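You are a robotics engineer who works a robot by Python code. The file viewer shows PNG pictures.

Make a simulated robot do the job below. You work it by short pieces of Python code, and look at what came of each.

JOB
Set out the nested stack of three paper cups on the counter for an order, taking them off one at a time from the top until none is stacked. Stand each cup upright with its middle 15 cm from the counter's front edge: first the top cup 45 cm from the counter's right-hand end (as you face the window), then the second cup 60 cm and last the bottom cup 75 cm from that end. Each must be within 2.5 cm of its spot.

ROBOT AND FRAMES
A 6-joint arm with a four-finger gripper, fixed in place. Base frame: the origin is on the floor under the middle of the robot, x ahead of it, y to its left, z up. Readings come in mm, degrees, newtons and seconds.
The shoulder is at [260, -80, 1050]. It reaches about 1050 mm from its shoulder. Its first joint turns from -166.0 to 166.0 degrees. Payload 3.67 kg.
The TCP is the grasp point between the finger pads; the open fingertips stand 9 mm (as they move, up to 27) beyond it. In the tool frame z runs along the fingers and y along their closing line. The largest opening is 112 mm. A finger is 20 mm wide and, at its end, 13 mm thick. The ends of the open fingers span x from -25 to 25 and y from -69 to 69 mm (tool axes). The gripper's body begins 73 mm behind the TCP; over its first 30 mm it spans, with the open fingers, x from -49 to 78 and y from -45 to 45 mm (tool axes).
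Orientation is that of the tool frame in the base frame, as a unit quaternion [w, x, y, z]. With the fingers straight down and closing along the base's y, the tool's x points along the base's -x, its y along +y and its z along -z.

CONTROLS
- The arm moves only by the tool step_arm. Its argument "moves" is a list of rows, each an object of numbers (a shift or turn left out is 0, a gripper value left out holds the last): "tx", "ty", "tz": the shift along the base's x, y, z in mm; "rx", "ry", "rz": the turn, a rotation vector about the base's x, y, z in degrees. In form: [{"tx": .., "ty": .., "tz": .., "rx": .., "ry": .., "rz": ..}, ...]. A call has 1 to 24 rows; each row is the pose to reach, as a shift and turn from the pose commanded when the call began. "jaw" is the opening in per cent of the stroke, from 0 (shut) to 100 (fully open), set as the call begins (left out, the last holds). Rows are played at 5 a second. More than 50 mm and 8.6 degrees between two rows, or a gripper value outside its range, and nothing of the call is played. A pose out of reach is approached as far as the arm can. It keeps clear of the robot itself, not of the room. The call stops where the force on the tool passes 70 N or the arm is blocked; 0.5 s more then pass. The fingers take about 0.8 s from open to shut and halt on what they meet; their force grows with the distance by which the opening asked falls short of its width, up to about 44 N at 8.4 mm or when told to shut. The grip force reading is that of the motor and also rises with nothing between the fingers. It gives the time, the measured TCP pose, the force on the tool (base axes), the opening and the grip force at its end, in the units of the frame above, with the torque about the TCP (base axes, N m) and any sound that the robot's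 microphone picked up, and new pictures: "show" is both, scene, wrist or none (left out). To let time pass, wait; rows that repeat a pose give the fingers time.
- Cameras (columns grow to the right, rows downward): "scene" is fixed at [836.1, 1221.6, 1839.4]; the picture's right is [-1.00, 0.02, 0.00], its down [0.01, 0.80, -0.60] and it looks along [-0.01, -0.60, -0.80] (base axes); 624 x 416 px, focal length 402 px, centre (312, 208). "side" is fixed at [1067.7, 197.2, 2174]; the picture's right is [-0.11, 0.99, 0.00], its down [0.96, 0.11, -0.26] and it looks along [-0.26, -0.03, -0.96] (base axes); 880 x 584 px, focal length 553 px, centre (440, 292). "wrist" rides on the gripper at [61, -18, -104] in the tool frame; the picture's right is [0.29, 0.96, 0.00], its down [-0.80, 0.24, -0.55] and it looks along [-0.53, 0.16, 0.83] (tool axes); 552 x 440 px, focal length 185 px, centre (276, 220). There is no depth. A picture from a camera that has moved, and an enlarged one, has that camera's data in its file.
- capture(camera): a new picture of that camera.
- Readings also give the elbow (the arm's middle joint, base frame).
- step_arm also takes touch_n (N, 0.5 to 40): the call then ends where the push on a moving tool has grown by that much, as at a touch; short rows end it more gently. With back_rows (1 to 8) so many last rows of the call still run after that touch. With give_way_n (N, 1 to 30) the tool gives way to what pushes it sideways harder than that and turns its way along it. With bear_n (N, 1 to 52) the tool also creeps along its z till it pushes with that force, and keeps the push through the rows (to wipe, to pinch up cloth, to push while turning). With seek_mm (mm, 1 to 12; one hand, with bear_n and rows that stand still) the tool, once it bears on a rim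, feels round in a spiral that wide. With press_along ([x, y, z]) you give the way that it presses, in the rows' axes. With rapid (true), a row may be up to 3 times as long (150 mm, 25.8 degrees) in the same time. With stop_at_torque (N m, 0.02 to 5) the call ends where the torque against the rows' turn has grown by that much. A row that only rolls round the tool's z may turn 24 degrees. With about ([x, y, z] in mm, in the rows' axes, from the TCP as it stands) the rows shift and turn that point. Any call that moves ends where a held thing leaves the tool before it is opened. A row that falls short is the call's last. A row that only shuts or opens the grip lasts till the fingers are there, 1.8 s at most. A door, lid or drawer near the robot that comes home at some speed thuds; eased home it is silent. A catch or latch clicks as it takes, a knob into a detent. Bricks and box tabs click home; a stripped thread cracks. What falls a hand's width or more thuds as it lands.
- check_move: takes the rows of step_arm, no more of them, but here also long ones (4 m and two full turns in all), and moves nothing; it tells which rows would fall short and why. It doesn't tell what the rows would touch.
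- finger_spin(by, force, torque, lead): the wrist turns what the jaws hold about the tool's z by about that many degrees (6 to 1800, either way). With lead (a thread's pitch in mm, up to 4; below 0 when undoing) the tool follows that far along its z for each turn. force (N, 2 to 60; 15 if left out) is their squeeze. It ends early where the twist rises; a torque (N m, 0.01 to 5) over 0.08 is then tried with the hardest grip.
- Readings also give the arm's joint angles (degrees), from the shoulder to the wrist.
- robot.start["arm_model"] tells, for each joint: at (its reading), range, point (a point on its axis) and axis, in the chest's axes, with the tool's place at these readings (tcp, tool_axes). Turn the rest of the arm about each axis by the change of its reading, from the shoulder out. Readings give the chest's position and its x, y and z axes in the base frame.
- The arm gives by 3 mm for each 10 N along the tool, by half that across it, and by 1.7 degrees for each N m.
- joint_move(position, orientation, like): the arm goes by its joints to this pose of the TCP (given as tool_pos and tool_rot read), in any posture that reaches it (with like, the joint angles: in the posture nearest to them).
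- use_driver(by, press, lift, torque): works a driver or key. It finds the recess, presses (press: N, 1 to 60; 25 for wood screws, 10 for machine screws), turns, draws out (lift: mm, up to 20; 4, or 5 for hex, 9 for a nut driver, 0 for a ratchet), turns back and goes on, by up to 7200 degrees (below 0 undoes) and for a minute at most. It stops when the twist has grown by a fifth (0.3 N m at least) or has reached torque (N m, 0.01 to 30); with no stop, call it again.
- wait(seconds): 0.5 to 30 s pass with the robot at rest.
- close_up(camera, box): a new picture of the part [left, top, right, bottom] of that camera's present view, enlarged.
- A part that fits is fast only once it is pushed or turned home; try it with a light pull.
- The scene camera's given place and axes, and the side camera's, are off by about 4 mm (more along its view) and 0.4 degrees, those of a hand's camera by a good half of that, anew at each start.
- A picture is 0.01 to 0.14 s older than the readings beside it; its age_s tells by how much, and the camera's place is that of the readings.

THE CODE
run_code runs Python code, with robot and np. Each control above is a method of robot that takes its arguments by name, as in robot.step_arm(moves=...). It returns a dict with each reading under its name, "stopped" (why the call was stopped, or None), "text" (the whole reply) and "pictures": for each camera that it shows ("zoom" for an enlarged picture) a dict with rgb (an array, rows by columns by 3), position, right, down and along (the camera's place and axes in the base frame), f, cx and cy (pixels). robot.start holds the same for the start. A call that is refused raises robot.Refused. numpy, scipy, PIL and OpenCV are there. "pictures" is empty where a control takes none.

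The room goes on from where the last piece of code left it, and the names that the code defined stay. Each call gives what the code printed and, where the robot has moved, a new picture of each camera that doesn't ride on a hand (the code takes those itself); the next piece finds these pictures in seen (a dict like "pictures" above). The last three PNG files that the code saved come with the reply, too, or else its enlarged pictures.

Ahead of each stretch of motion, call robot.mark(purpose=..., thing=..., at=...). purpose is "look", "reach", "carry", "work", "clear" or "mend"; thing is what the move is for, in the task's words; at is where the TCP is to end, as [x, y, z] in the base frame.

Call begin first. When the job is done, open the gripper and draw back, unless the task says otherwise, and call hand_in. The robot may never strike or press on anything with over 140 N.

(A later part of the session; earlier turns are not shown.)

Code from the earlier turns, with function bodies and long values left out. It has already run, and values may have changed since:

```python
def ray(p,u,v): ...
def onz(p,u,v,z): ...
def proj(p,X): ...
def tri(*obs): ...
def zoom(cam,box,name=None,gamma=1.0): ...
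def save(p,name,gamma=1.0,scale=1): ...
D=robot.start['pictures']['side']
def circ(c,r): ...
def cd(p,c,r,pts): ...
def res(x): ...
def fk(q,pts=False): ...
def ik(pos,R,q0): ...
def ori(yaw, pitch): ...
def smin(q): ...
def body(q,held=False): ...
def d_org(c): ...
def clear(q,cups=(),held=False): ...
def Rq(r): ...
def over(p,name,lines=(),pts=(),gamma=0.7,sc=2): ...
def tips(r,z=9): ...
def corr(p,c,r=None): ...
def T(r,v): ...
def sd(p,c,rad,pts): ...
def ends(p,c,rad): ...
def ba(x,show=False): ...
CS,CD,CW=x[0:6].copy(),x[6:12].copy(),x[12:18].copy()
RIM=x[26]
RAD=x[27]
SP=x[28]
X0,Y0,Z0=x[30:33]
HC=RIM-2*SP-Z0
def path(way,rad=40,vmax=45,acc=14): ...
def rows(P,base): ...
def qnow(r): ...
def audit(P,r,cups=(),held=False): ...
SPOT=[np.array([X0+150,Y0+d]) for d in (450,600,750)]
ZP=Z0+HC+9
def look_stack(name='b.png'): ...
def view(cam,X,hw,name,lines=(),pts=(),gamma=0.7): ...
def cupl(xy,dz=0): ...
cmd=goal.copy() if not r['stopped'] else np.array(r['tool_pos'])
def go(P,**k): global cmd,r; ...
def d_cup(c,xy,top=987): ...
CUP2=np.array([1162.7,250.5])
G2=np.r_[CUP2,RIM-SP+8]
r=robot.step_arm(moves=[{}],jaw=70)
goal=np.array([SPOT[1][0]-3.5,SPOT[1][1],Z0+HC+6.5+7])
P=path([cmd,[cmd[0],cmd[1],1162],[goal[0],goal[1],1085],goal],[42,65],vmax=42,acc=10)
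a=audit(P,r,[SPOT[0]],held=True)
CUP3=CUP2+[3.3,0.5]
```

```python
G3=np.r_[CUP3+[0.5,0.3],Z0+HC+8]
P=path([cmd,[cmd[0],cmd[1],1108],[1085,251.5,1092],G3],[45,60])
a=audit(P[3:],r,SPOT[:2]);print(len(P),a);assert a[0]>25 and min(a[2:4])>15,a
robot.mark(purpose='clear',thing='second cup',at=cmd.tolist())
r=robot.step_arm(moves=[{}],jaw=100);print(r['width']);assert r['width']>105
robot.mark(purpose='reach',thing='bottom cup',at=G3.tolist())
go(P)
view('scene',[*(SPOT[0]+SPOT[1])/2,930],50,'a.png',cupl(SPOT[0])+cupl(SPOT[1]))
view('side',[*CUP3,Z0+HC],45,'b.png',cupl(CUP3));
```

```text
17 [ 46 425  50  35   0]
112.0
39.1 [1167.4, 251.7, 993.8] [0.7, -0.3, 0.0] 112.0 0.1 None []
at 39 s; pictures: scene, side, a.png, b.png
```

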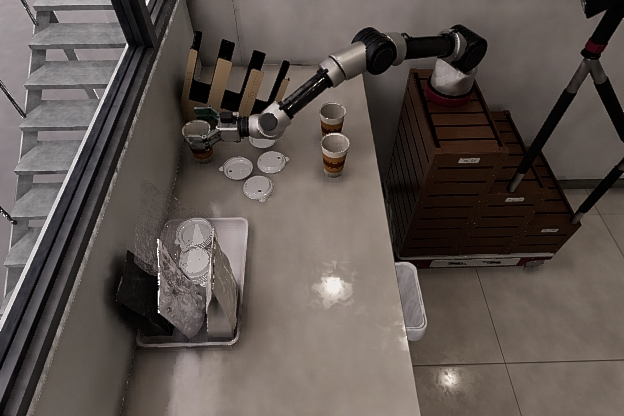

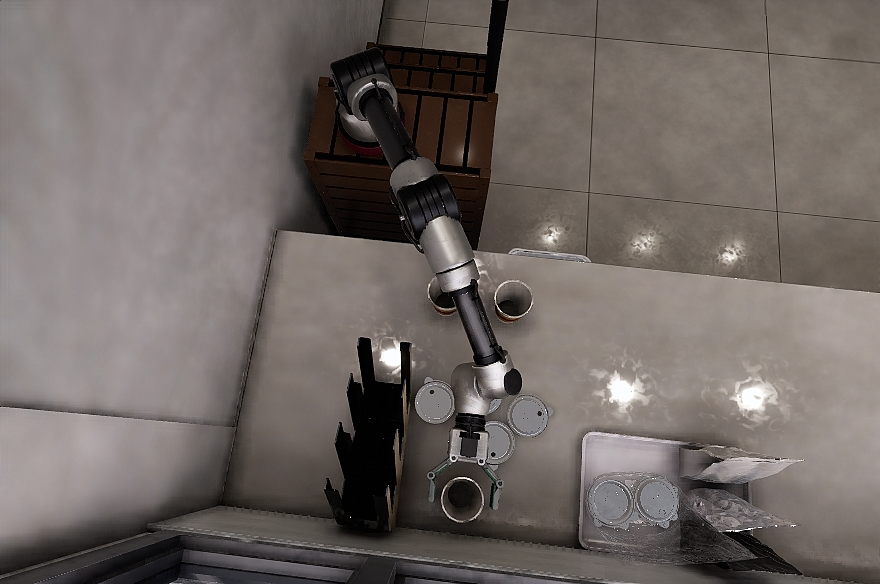

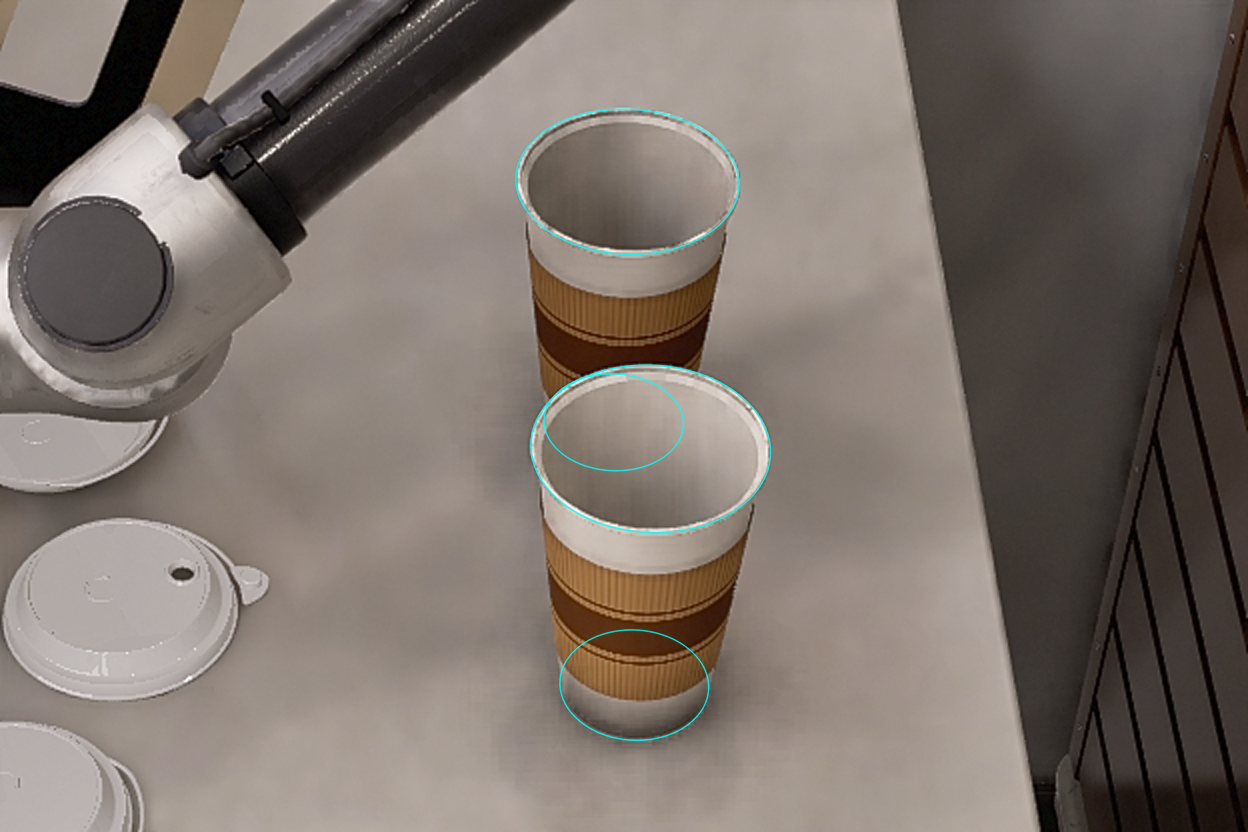

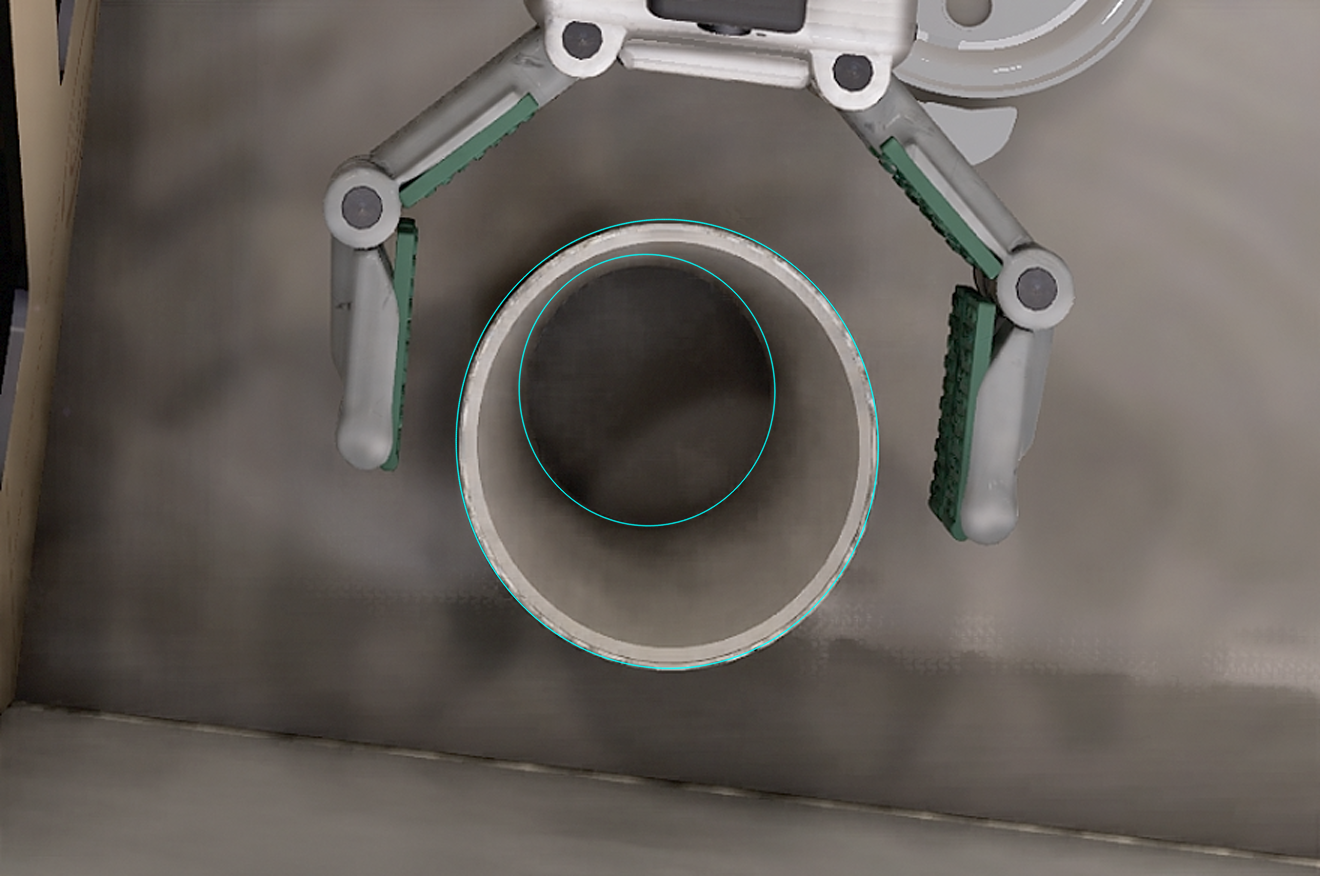

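```python
goal=np.array([SPOT[2][0]-3,SPOT[2][1],Z0+HC+7.5+7])
P=path([cmd,[cmd[0]-5,cmd[1]+3,1105],[850,462,1085],[goal[0],goal[1],1050],goal],[70,70,40],vmax=42,acc=10)
a=audit(P,r,SPOT[:2],held=True);print(len(P),a);assert min(a[2:4])>20
r=robot.step_arm(moves=[{}],jaw=70);print(r['t'],r['width'],r['grasp_force'])
view('side',[*CUP3,Z0+HC],45,'b.png',cupl(CUP3))
robot.mark(purpose='carry',thing='bottom cup',at=[goal[0],goal[1],goal[2]-7])
go(P)
if not r['stopped']:
    go([cmd+[0,0,-d] for d in (3.5,6.5,8.5,10)],touch_n=2)
view('scene',[*SPOT[2],930],42,'a.png',cupl(SPOT[2]));
```

```text
19 [ 47 420  87  31   0]
40.1 78.9 4.2
44.4 [732.0, 473.8, 1011.3] [-0.5, -0.2, 1.6] 77.9 0.2 stopped in row 19: the held thing left the tool; the commanded pose is now the measured one []
at 45 s; pictures: scene, side, b.png, a.png
```

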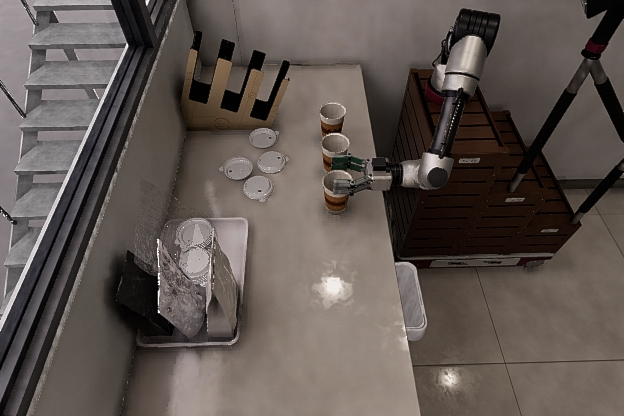

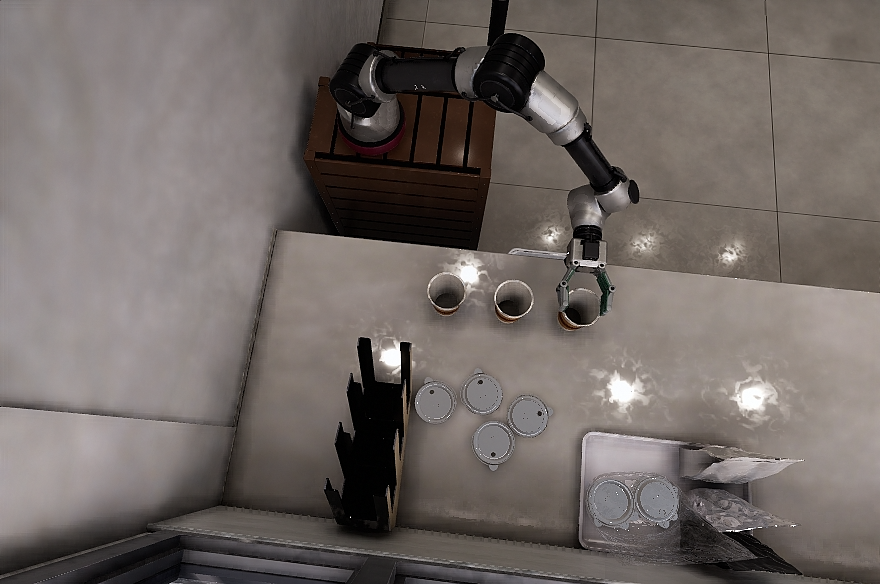

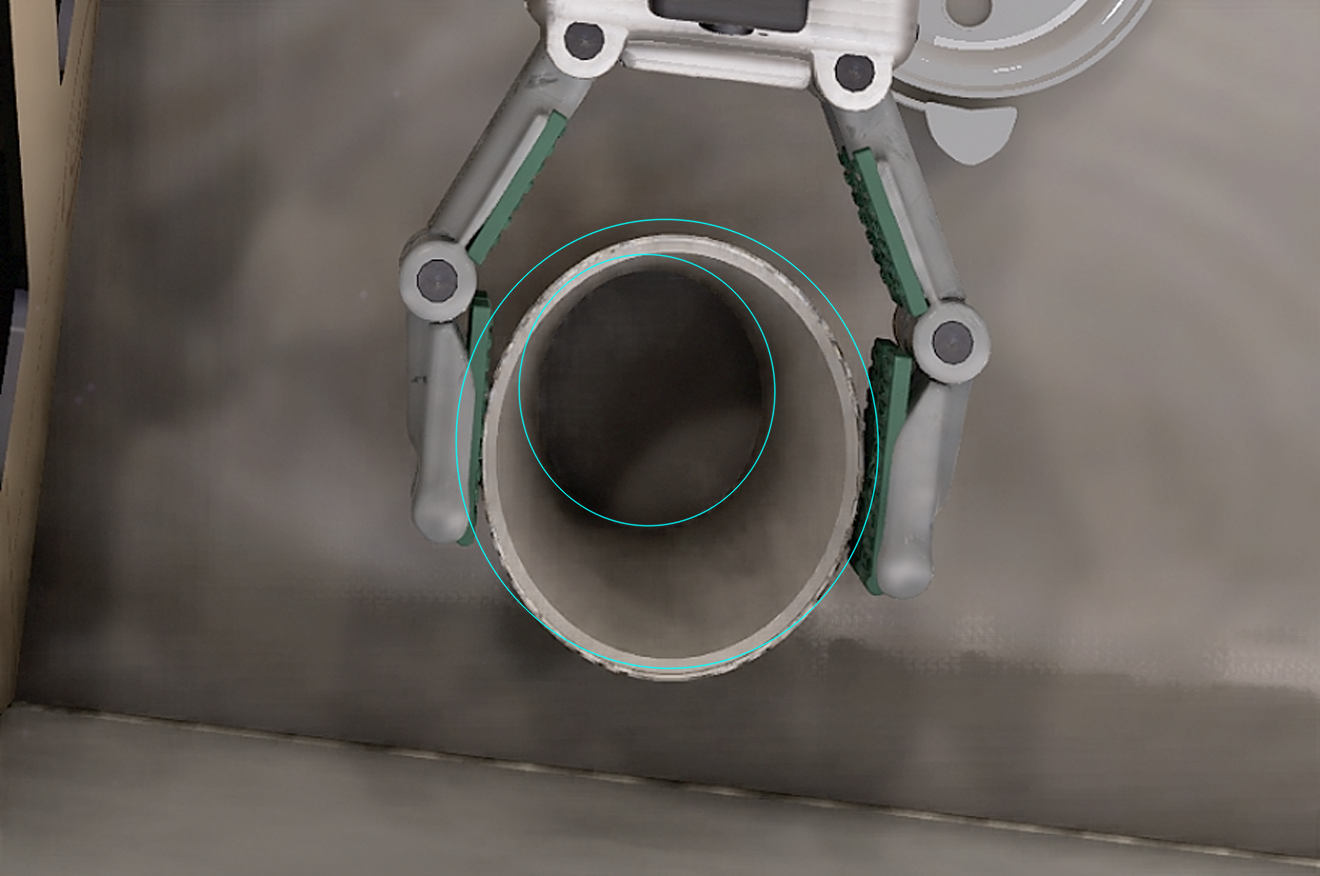

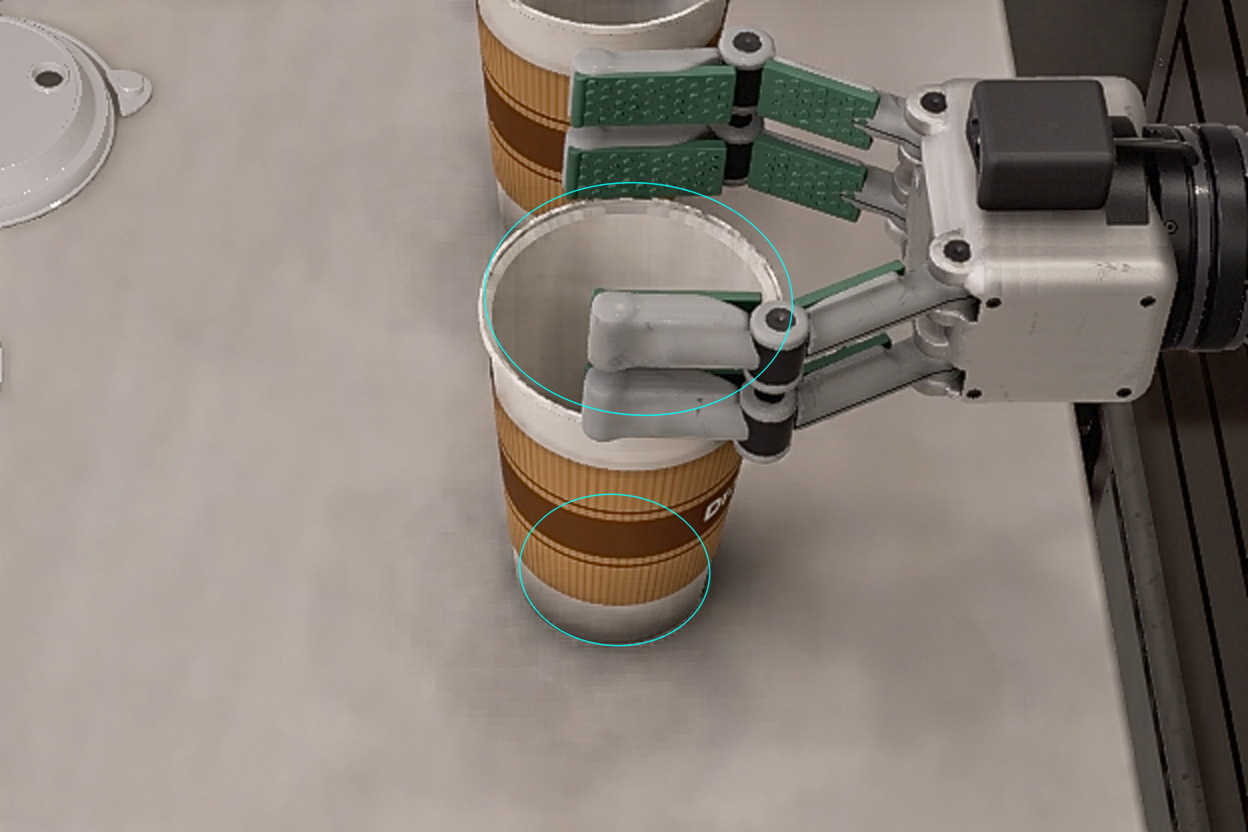

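```python
view('scene',[*SPOT[2],930],36,'a.png',cupl(SPOT[2]))
view('side',[*SPOT[2],950],45,'b.png',cupl(SPOT[2]))
Wc=corr(robot.capture(camera='wrist')['pictures']['wrist'],CW,r);over(Wc,'c.png',[circ((*SPOT[2],Z0+HC),RAD)],gamma=0.55)
```

```text
at 45 s; pictures: a.png, b.png, c.png
```

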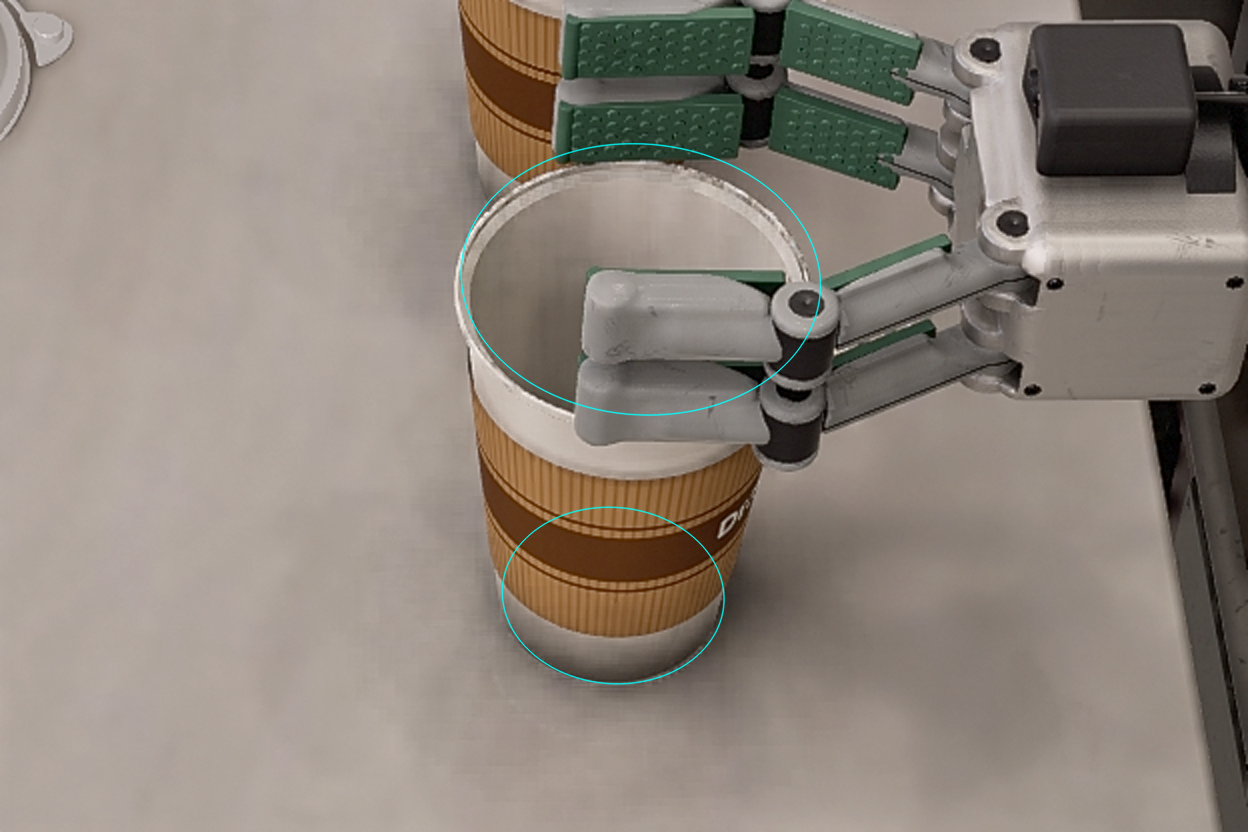

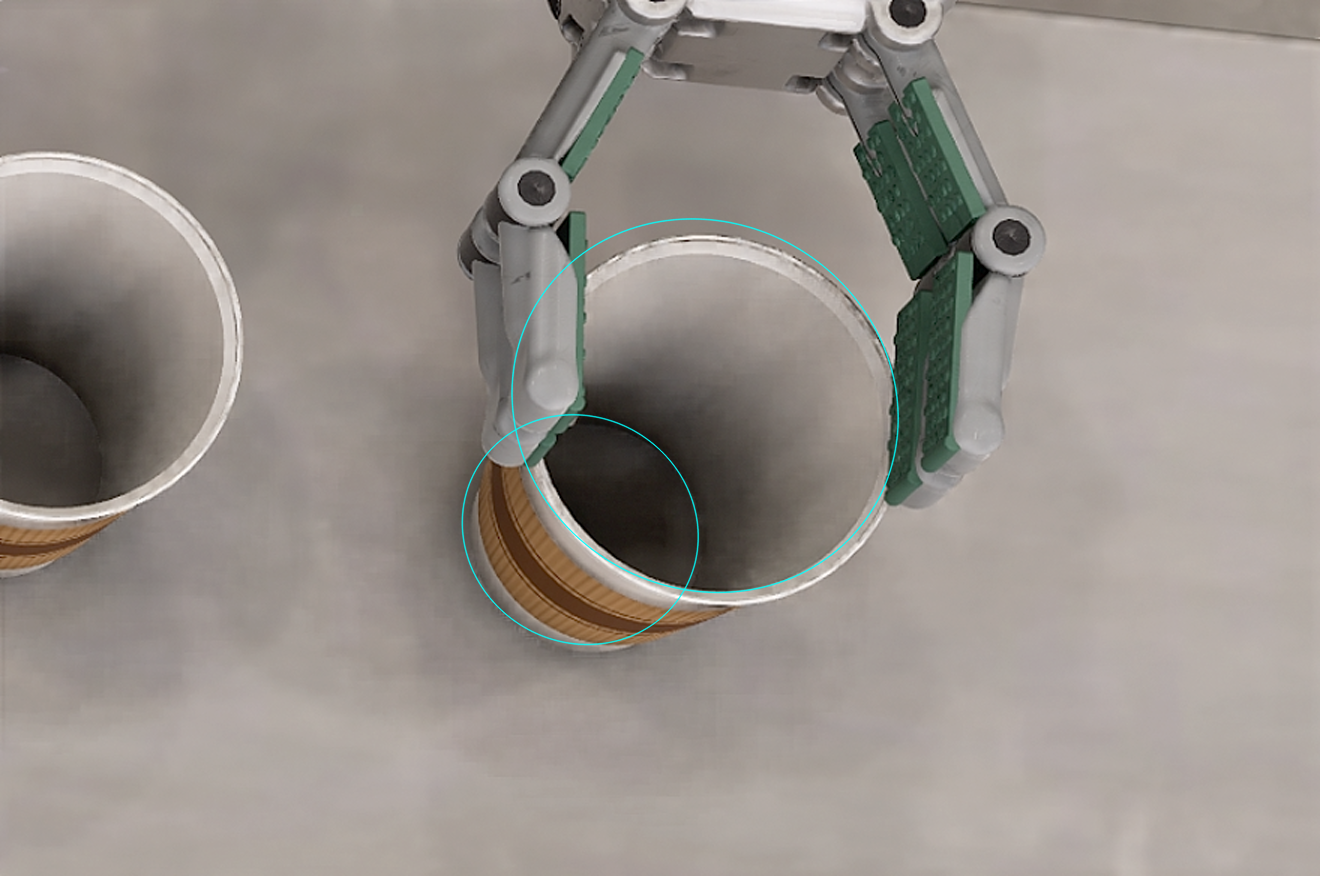

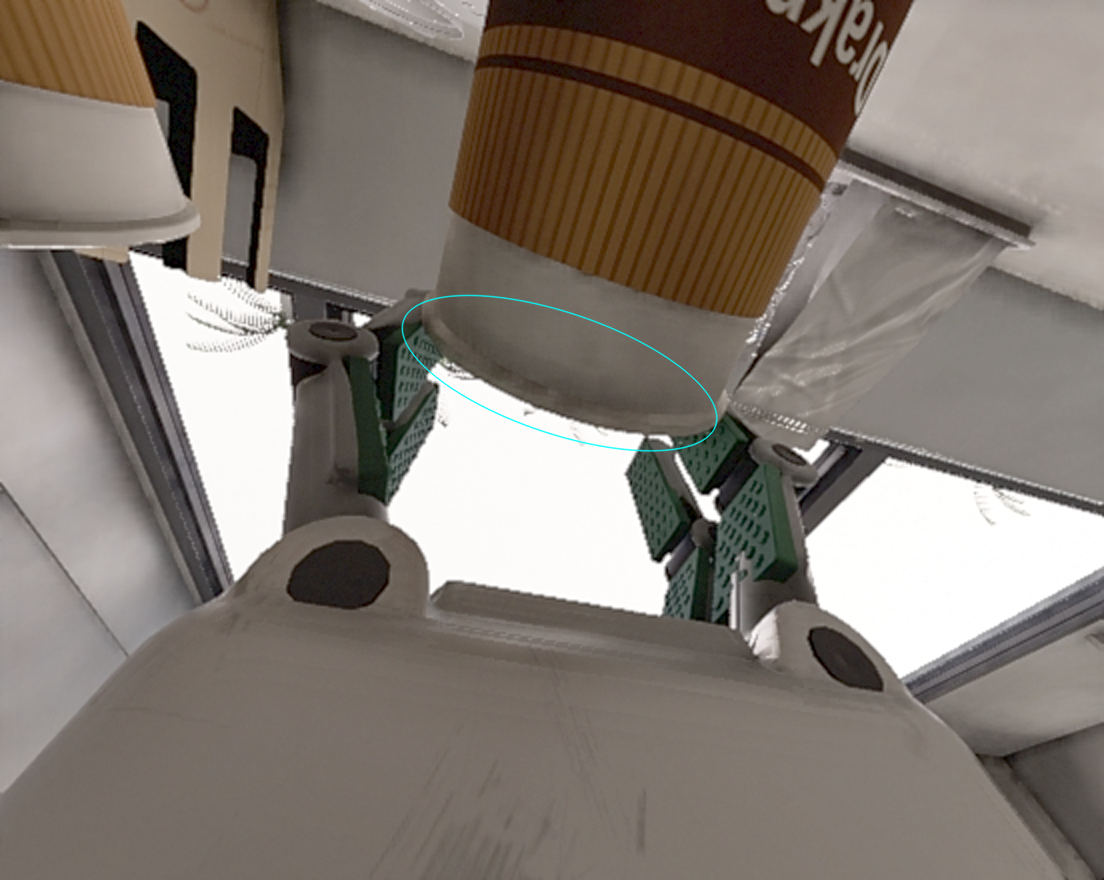

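```python
end=np.array([615,cmd[1],1105.])
robot.mark(purpose='clear',thing='bottom cup',at=end.tolist())
P=path([cmd,cmd+[-8,0,35],end],25)
print(audit(P[1:],r,SPOT))
r=robot.step_arm(moves=[{}],jaw=100);print(r['width'])
go(P)
L=sum([cupl(s) for s in SPOT],[])
pa=view('scene',[*SPOT[1],920],66,'a.png',L)
pb=view('side',[*SPOT[1],950],70,'b.png',L)
a=corr(robot.capture(camera='side')['pictures']['side'],CD)
over(dict(a,rgb=((a['rgb'].astype(int)+D['rgb'])//2).astype(np.uint8)),'c.png',[[[X0,1200,Z0],[X0,Y0,Z0],[1255,Y0,Z0]]],sc=1.5)
```

```text
[313 563 181  44  25   0]
112.0
47.4 [613.9, 473.6, 1104.4] [0.2, 1.1, -0.1] 112.0 0.1 None []
at 47 s; pictures: scene, side, a.png, b.png, c.png
```

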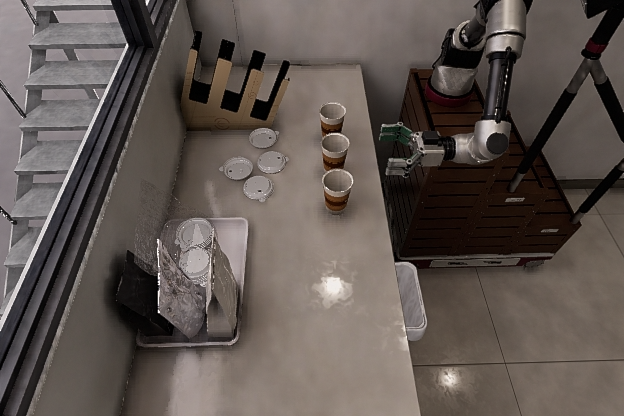

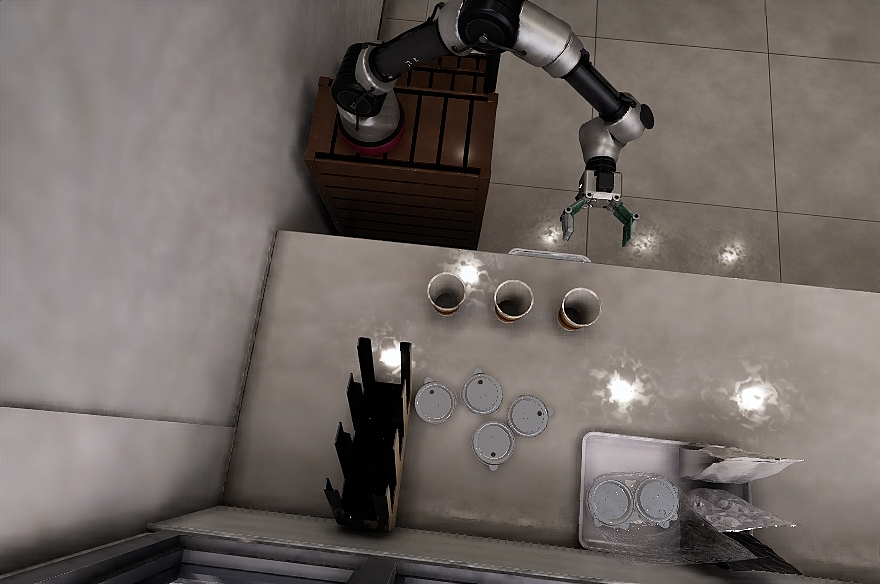

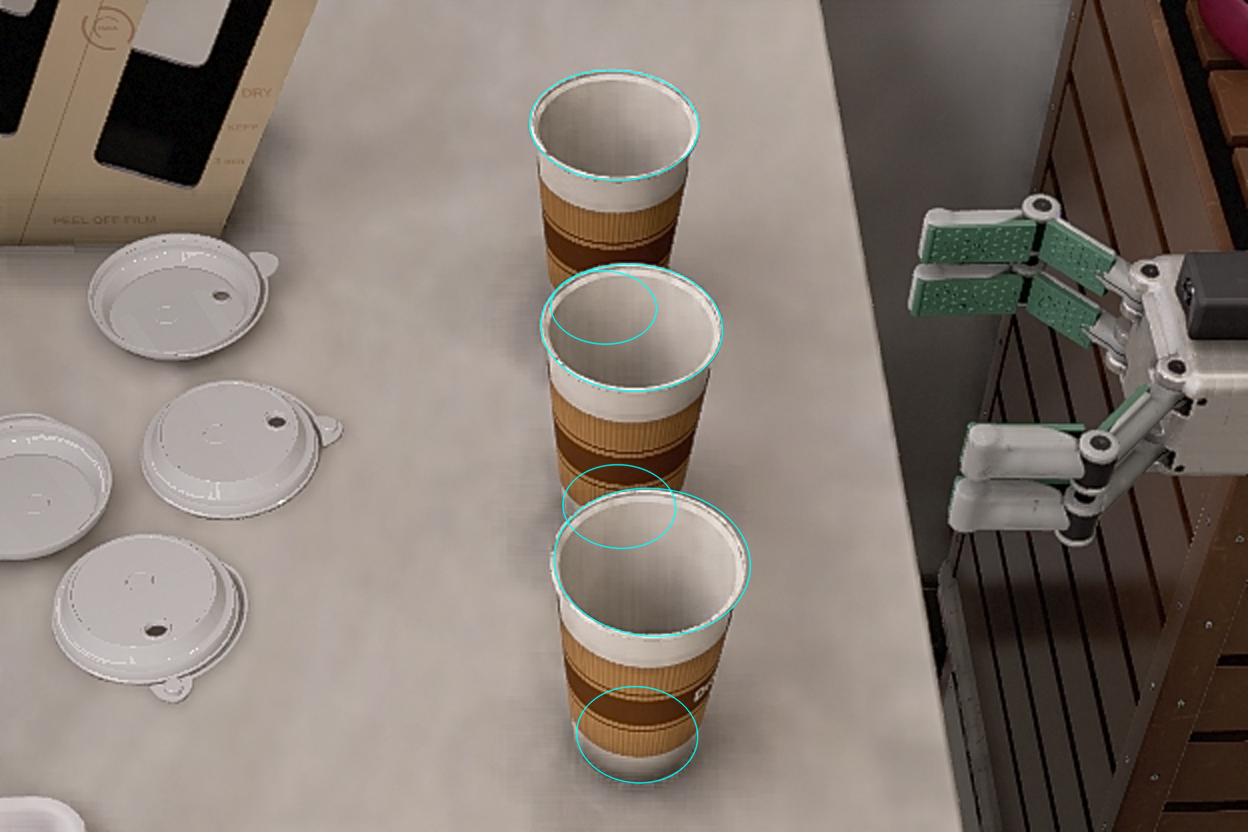

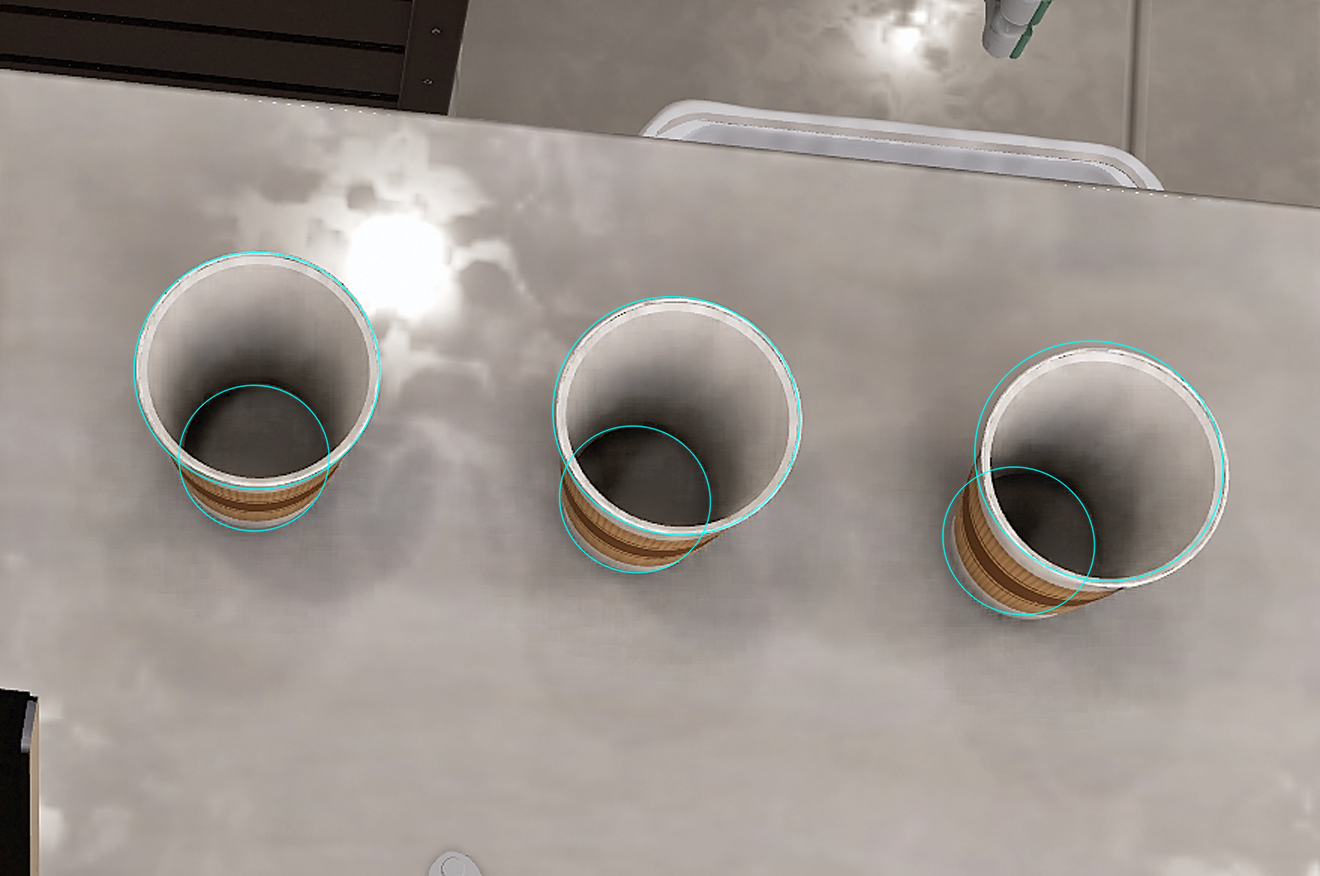

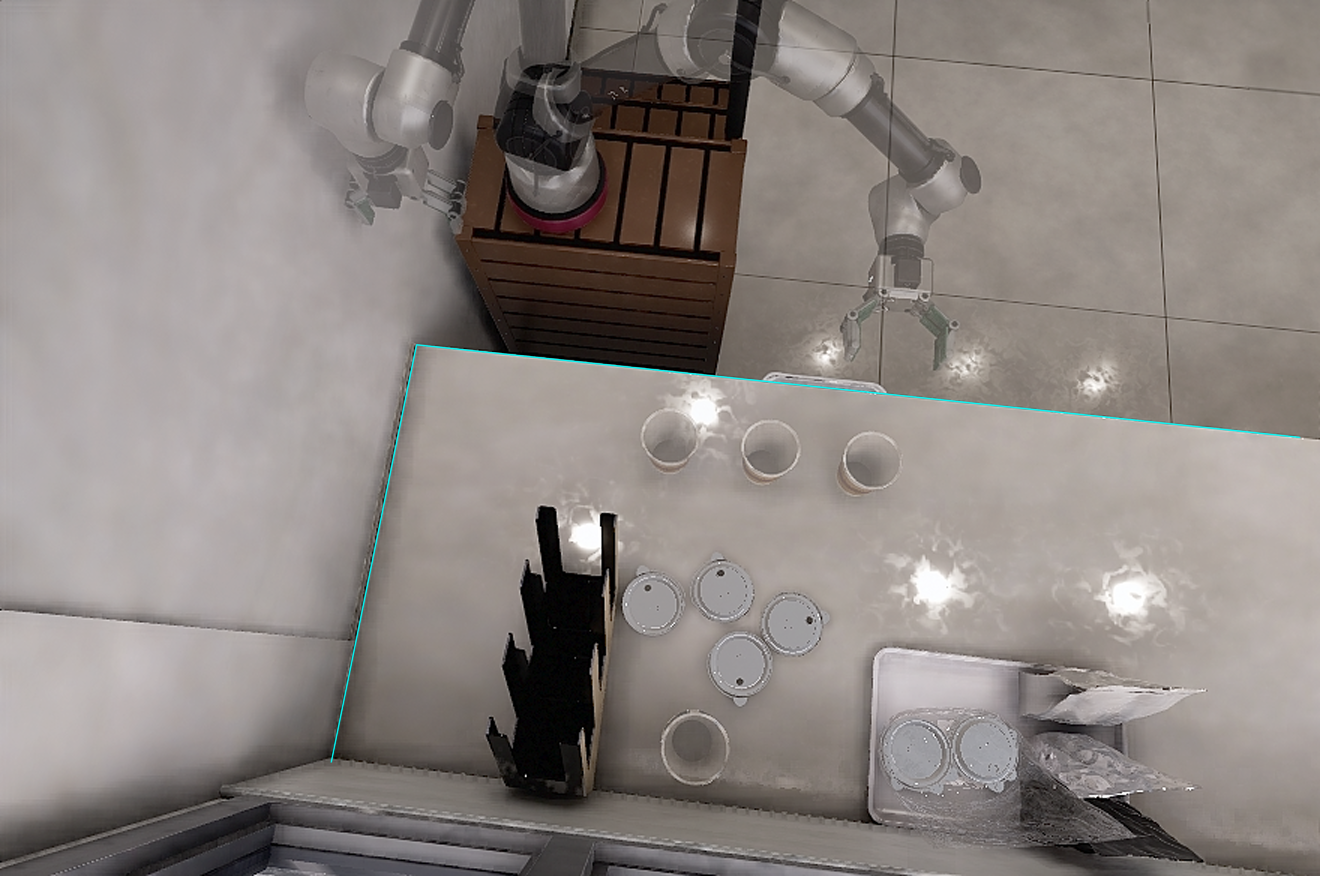

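Request:
hand_in()

```text
Handed in.
```

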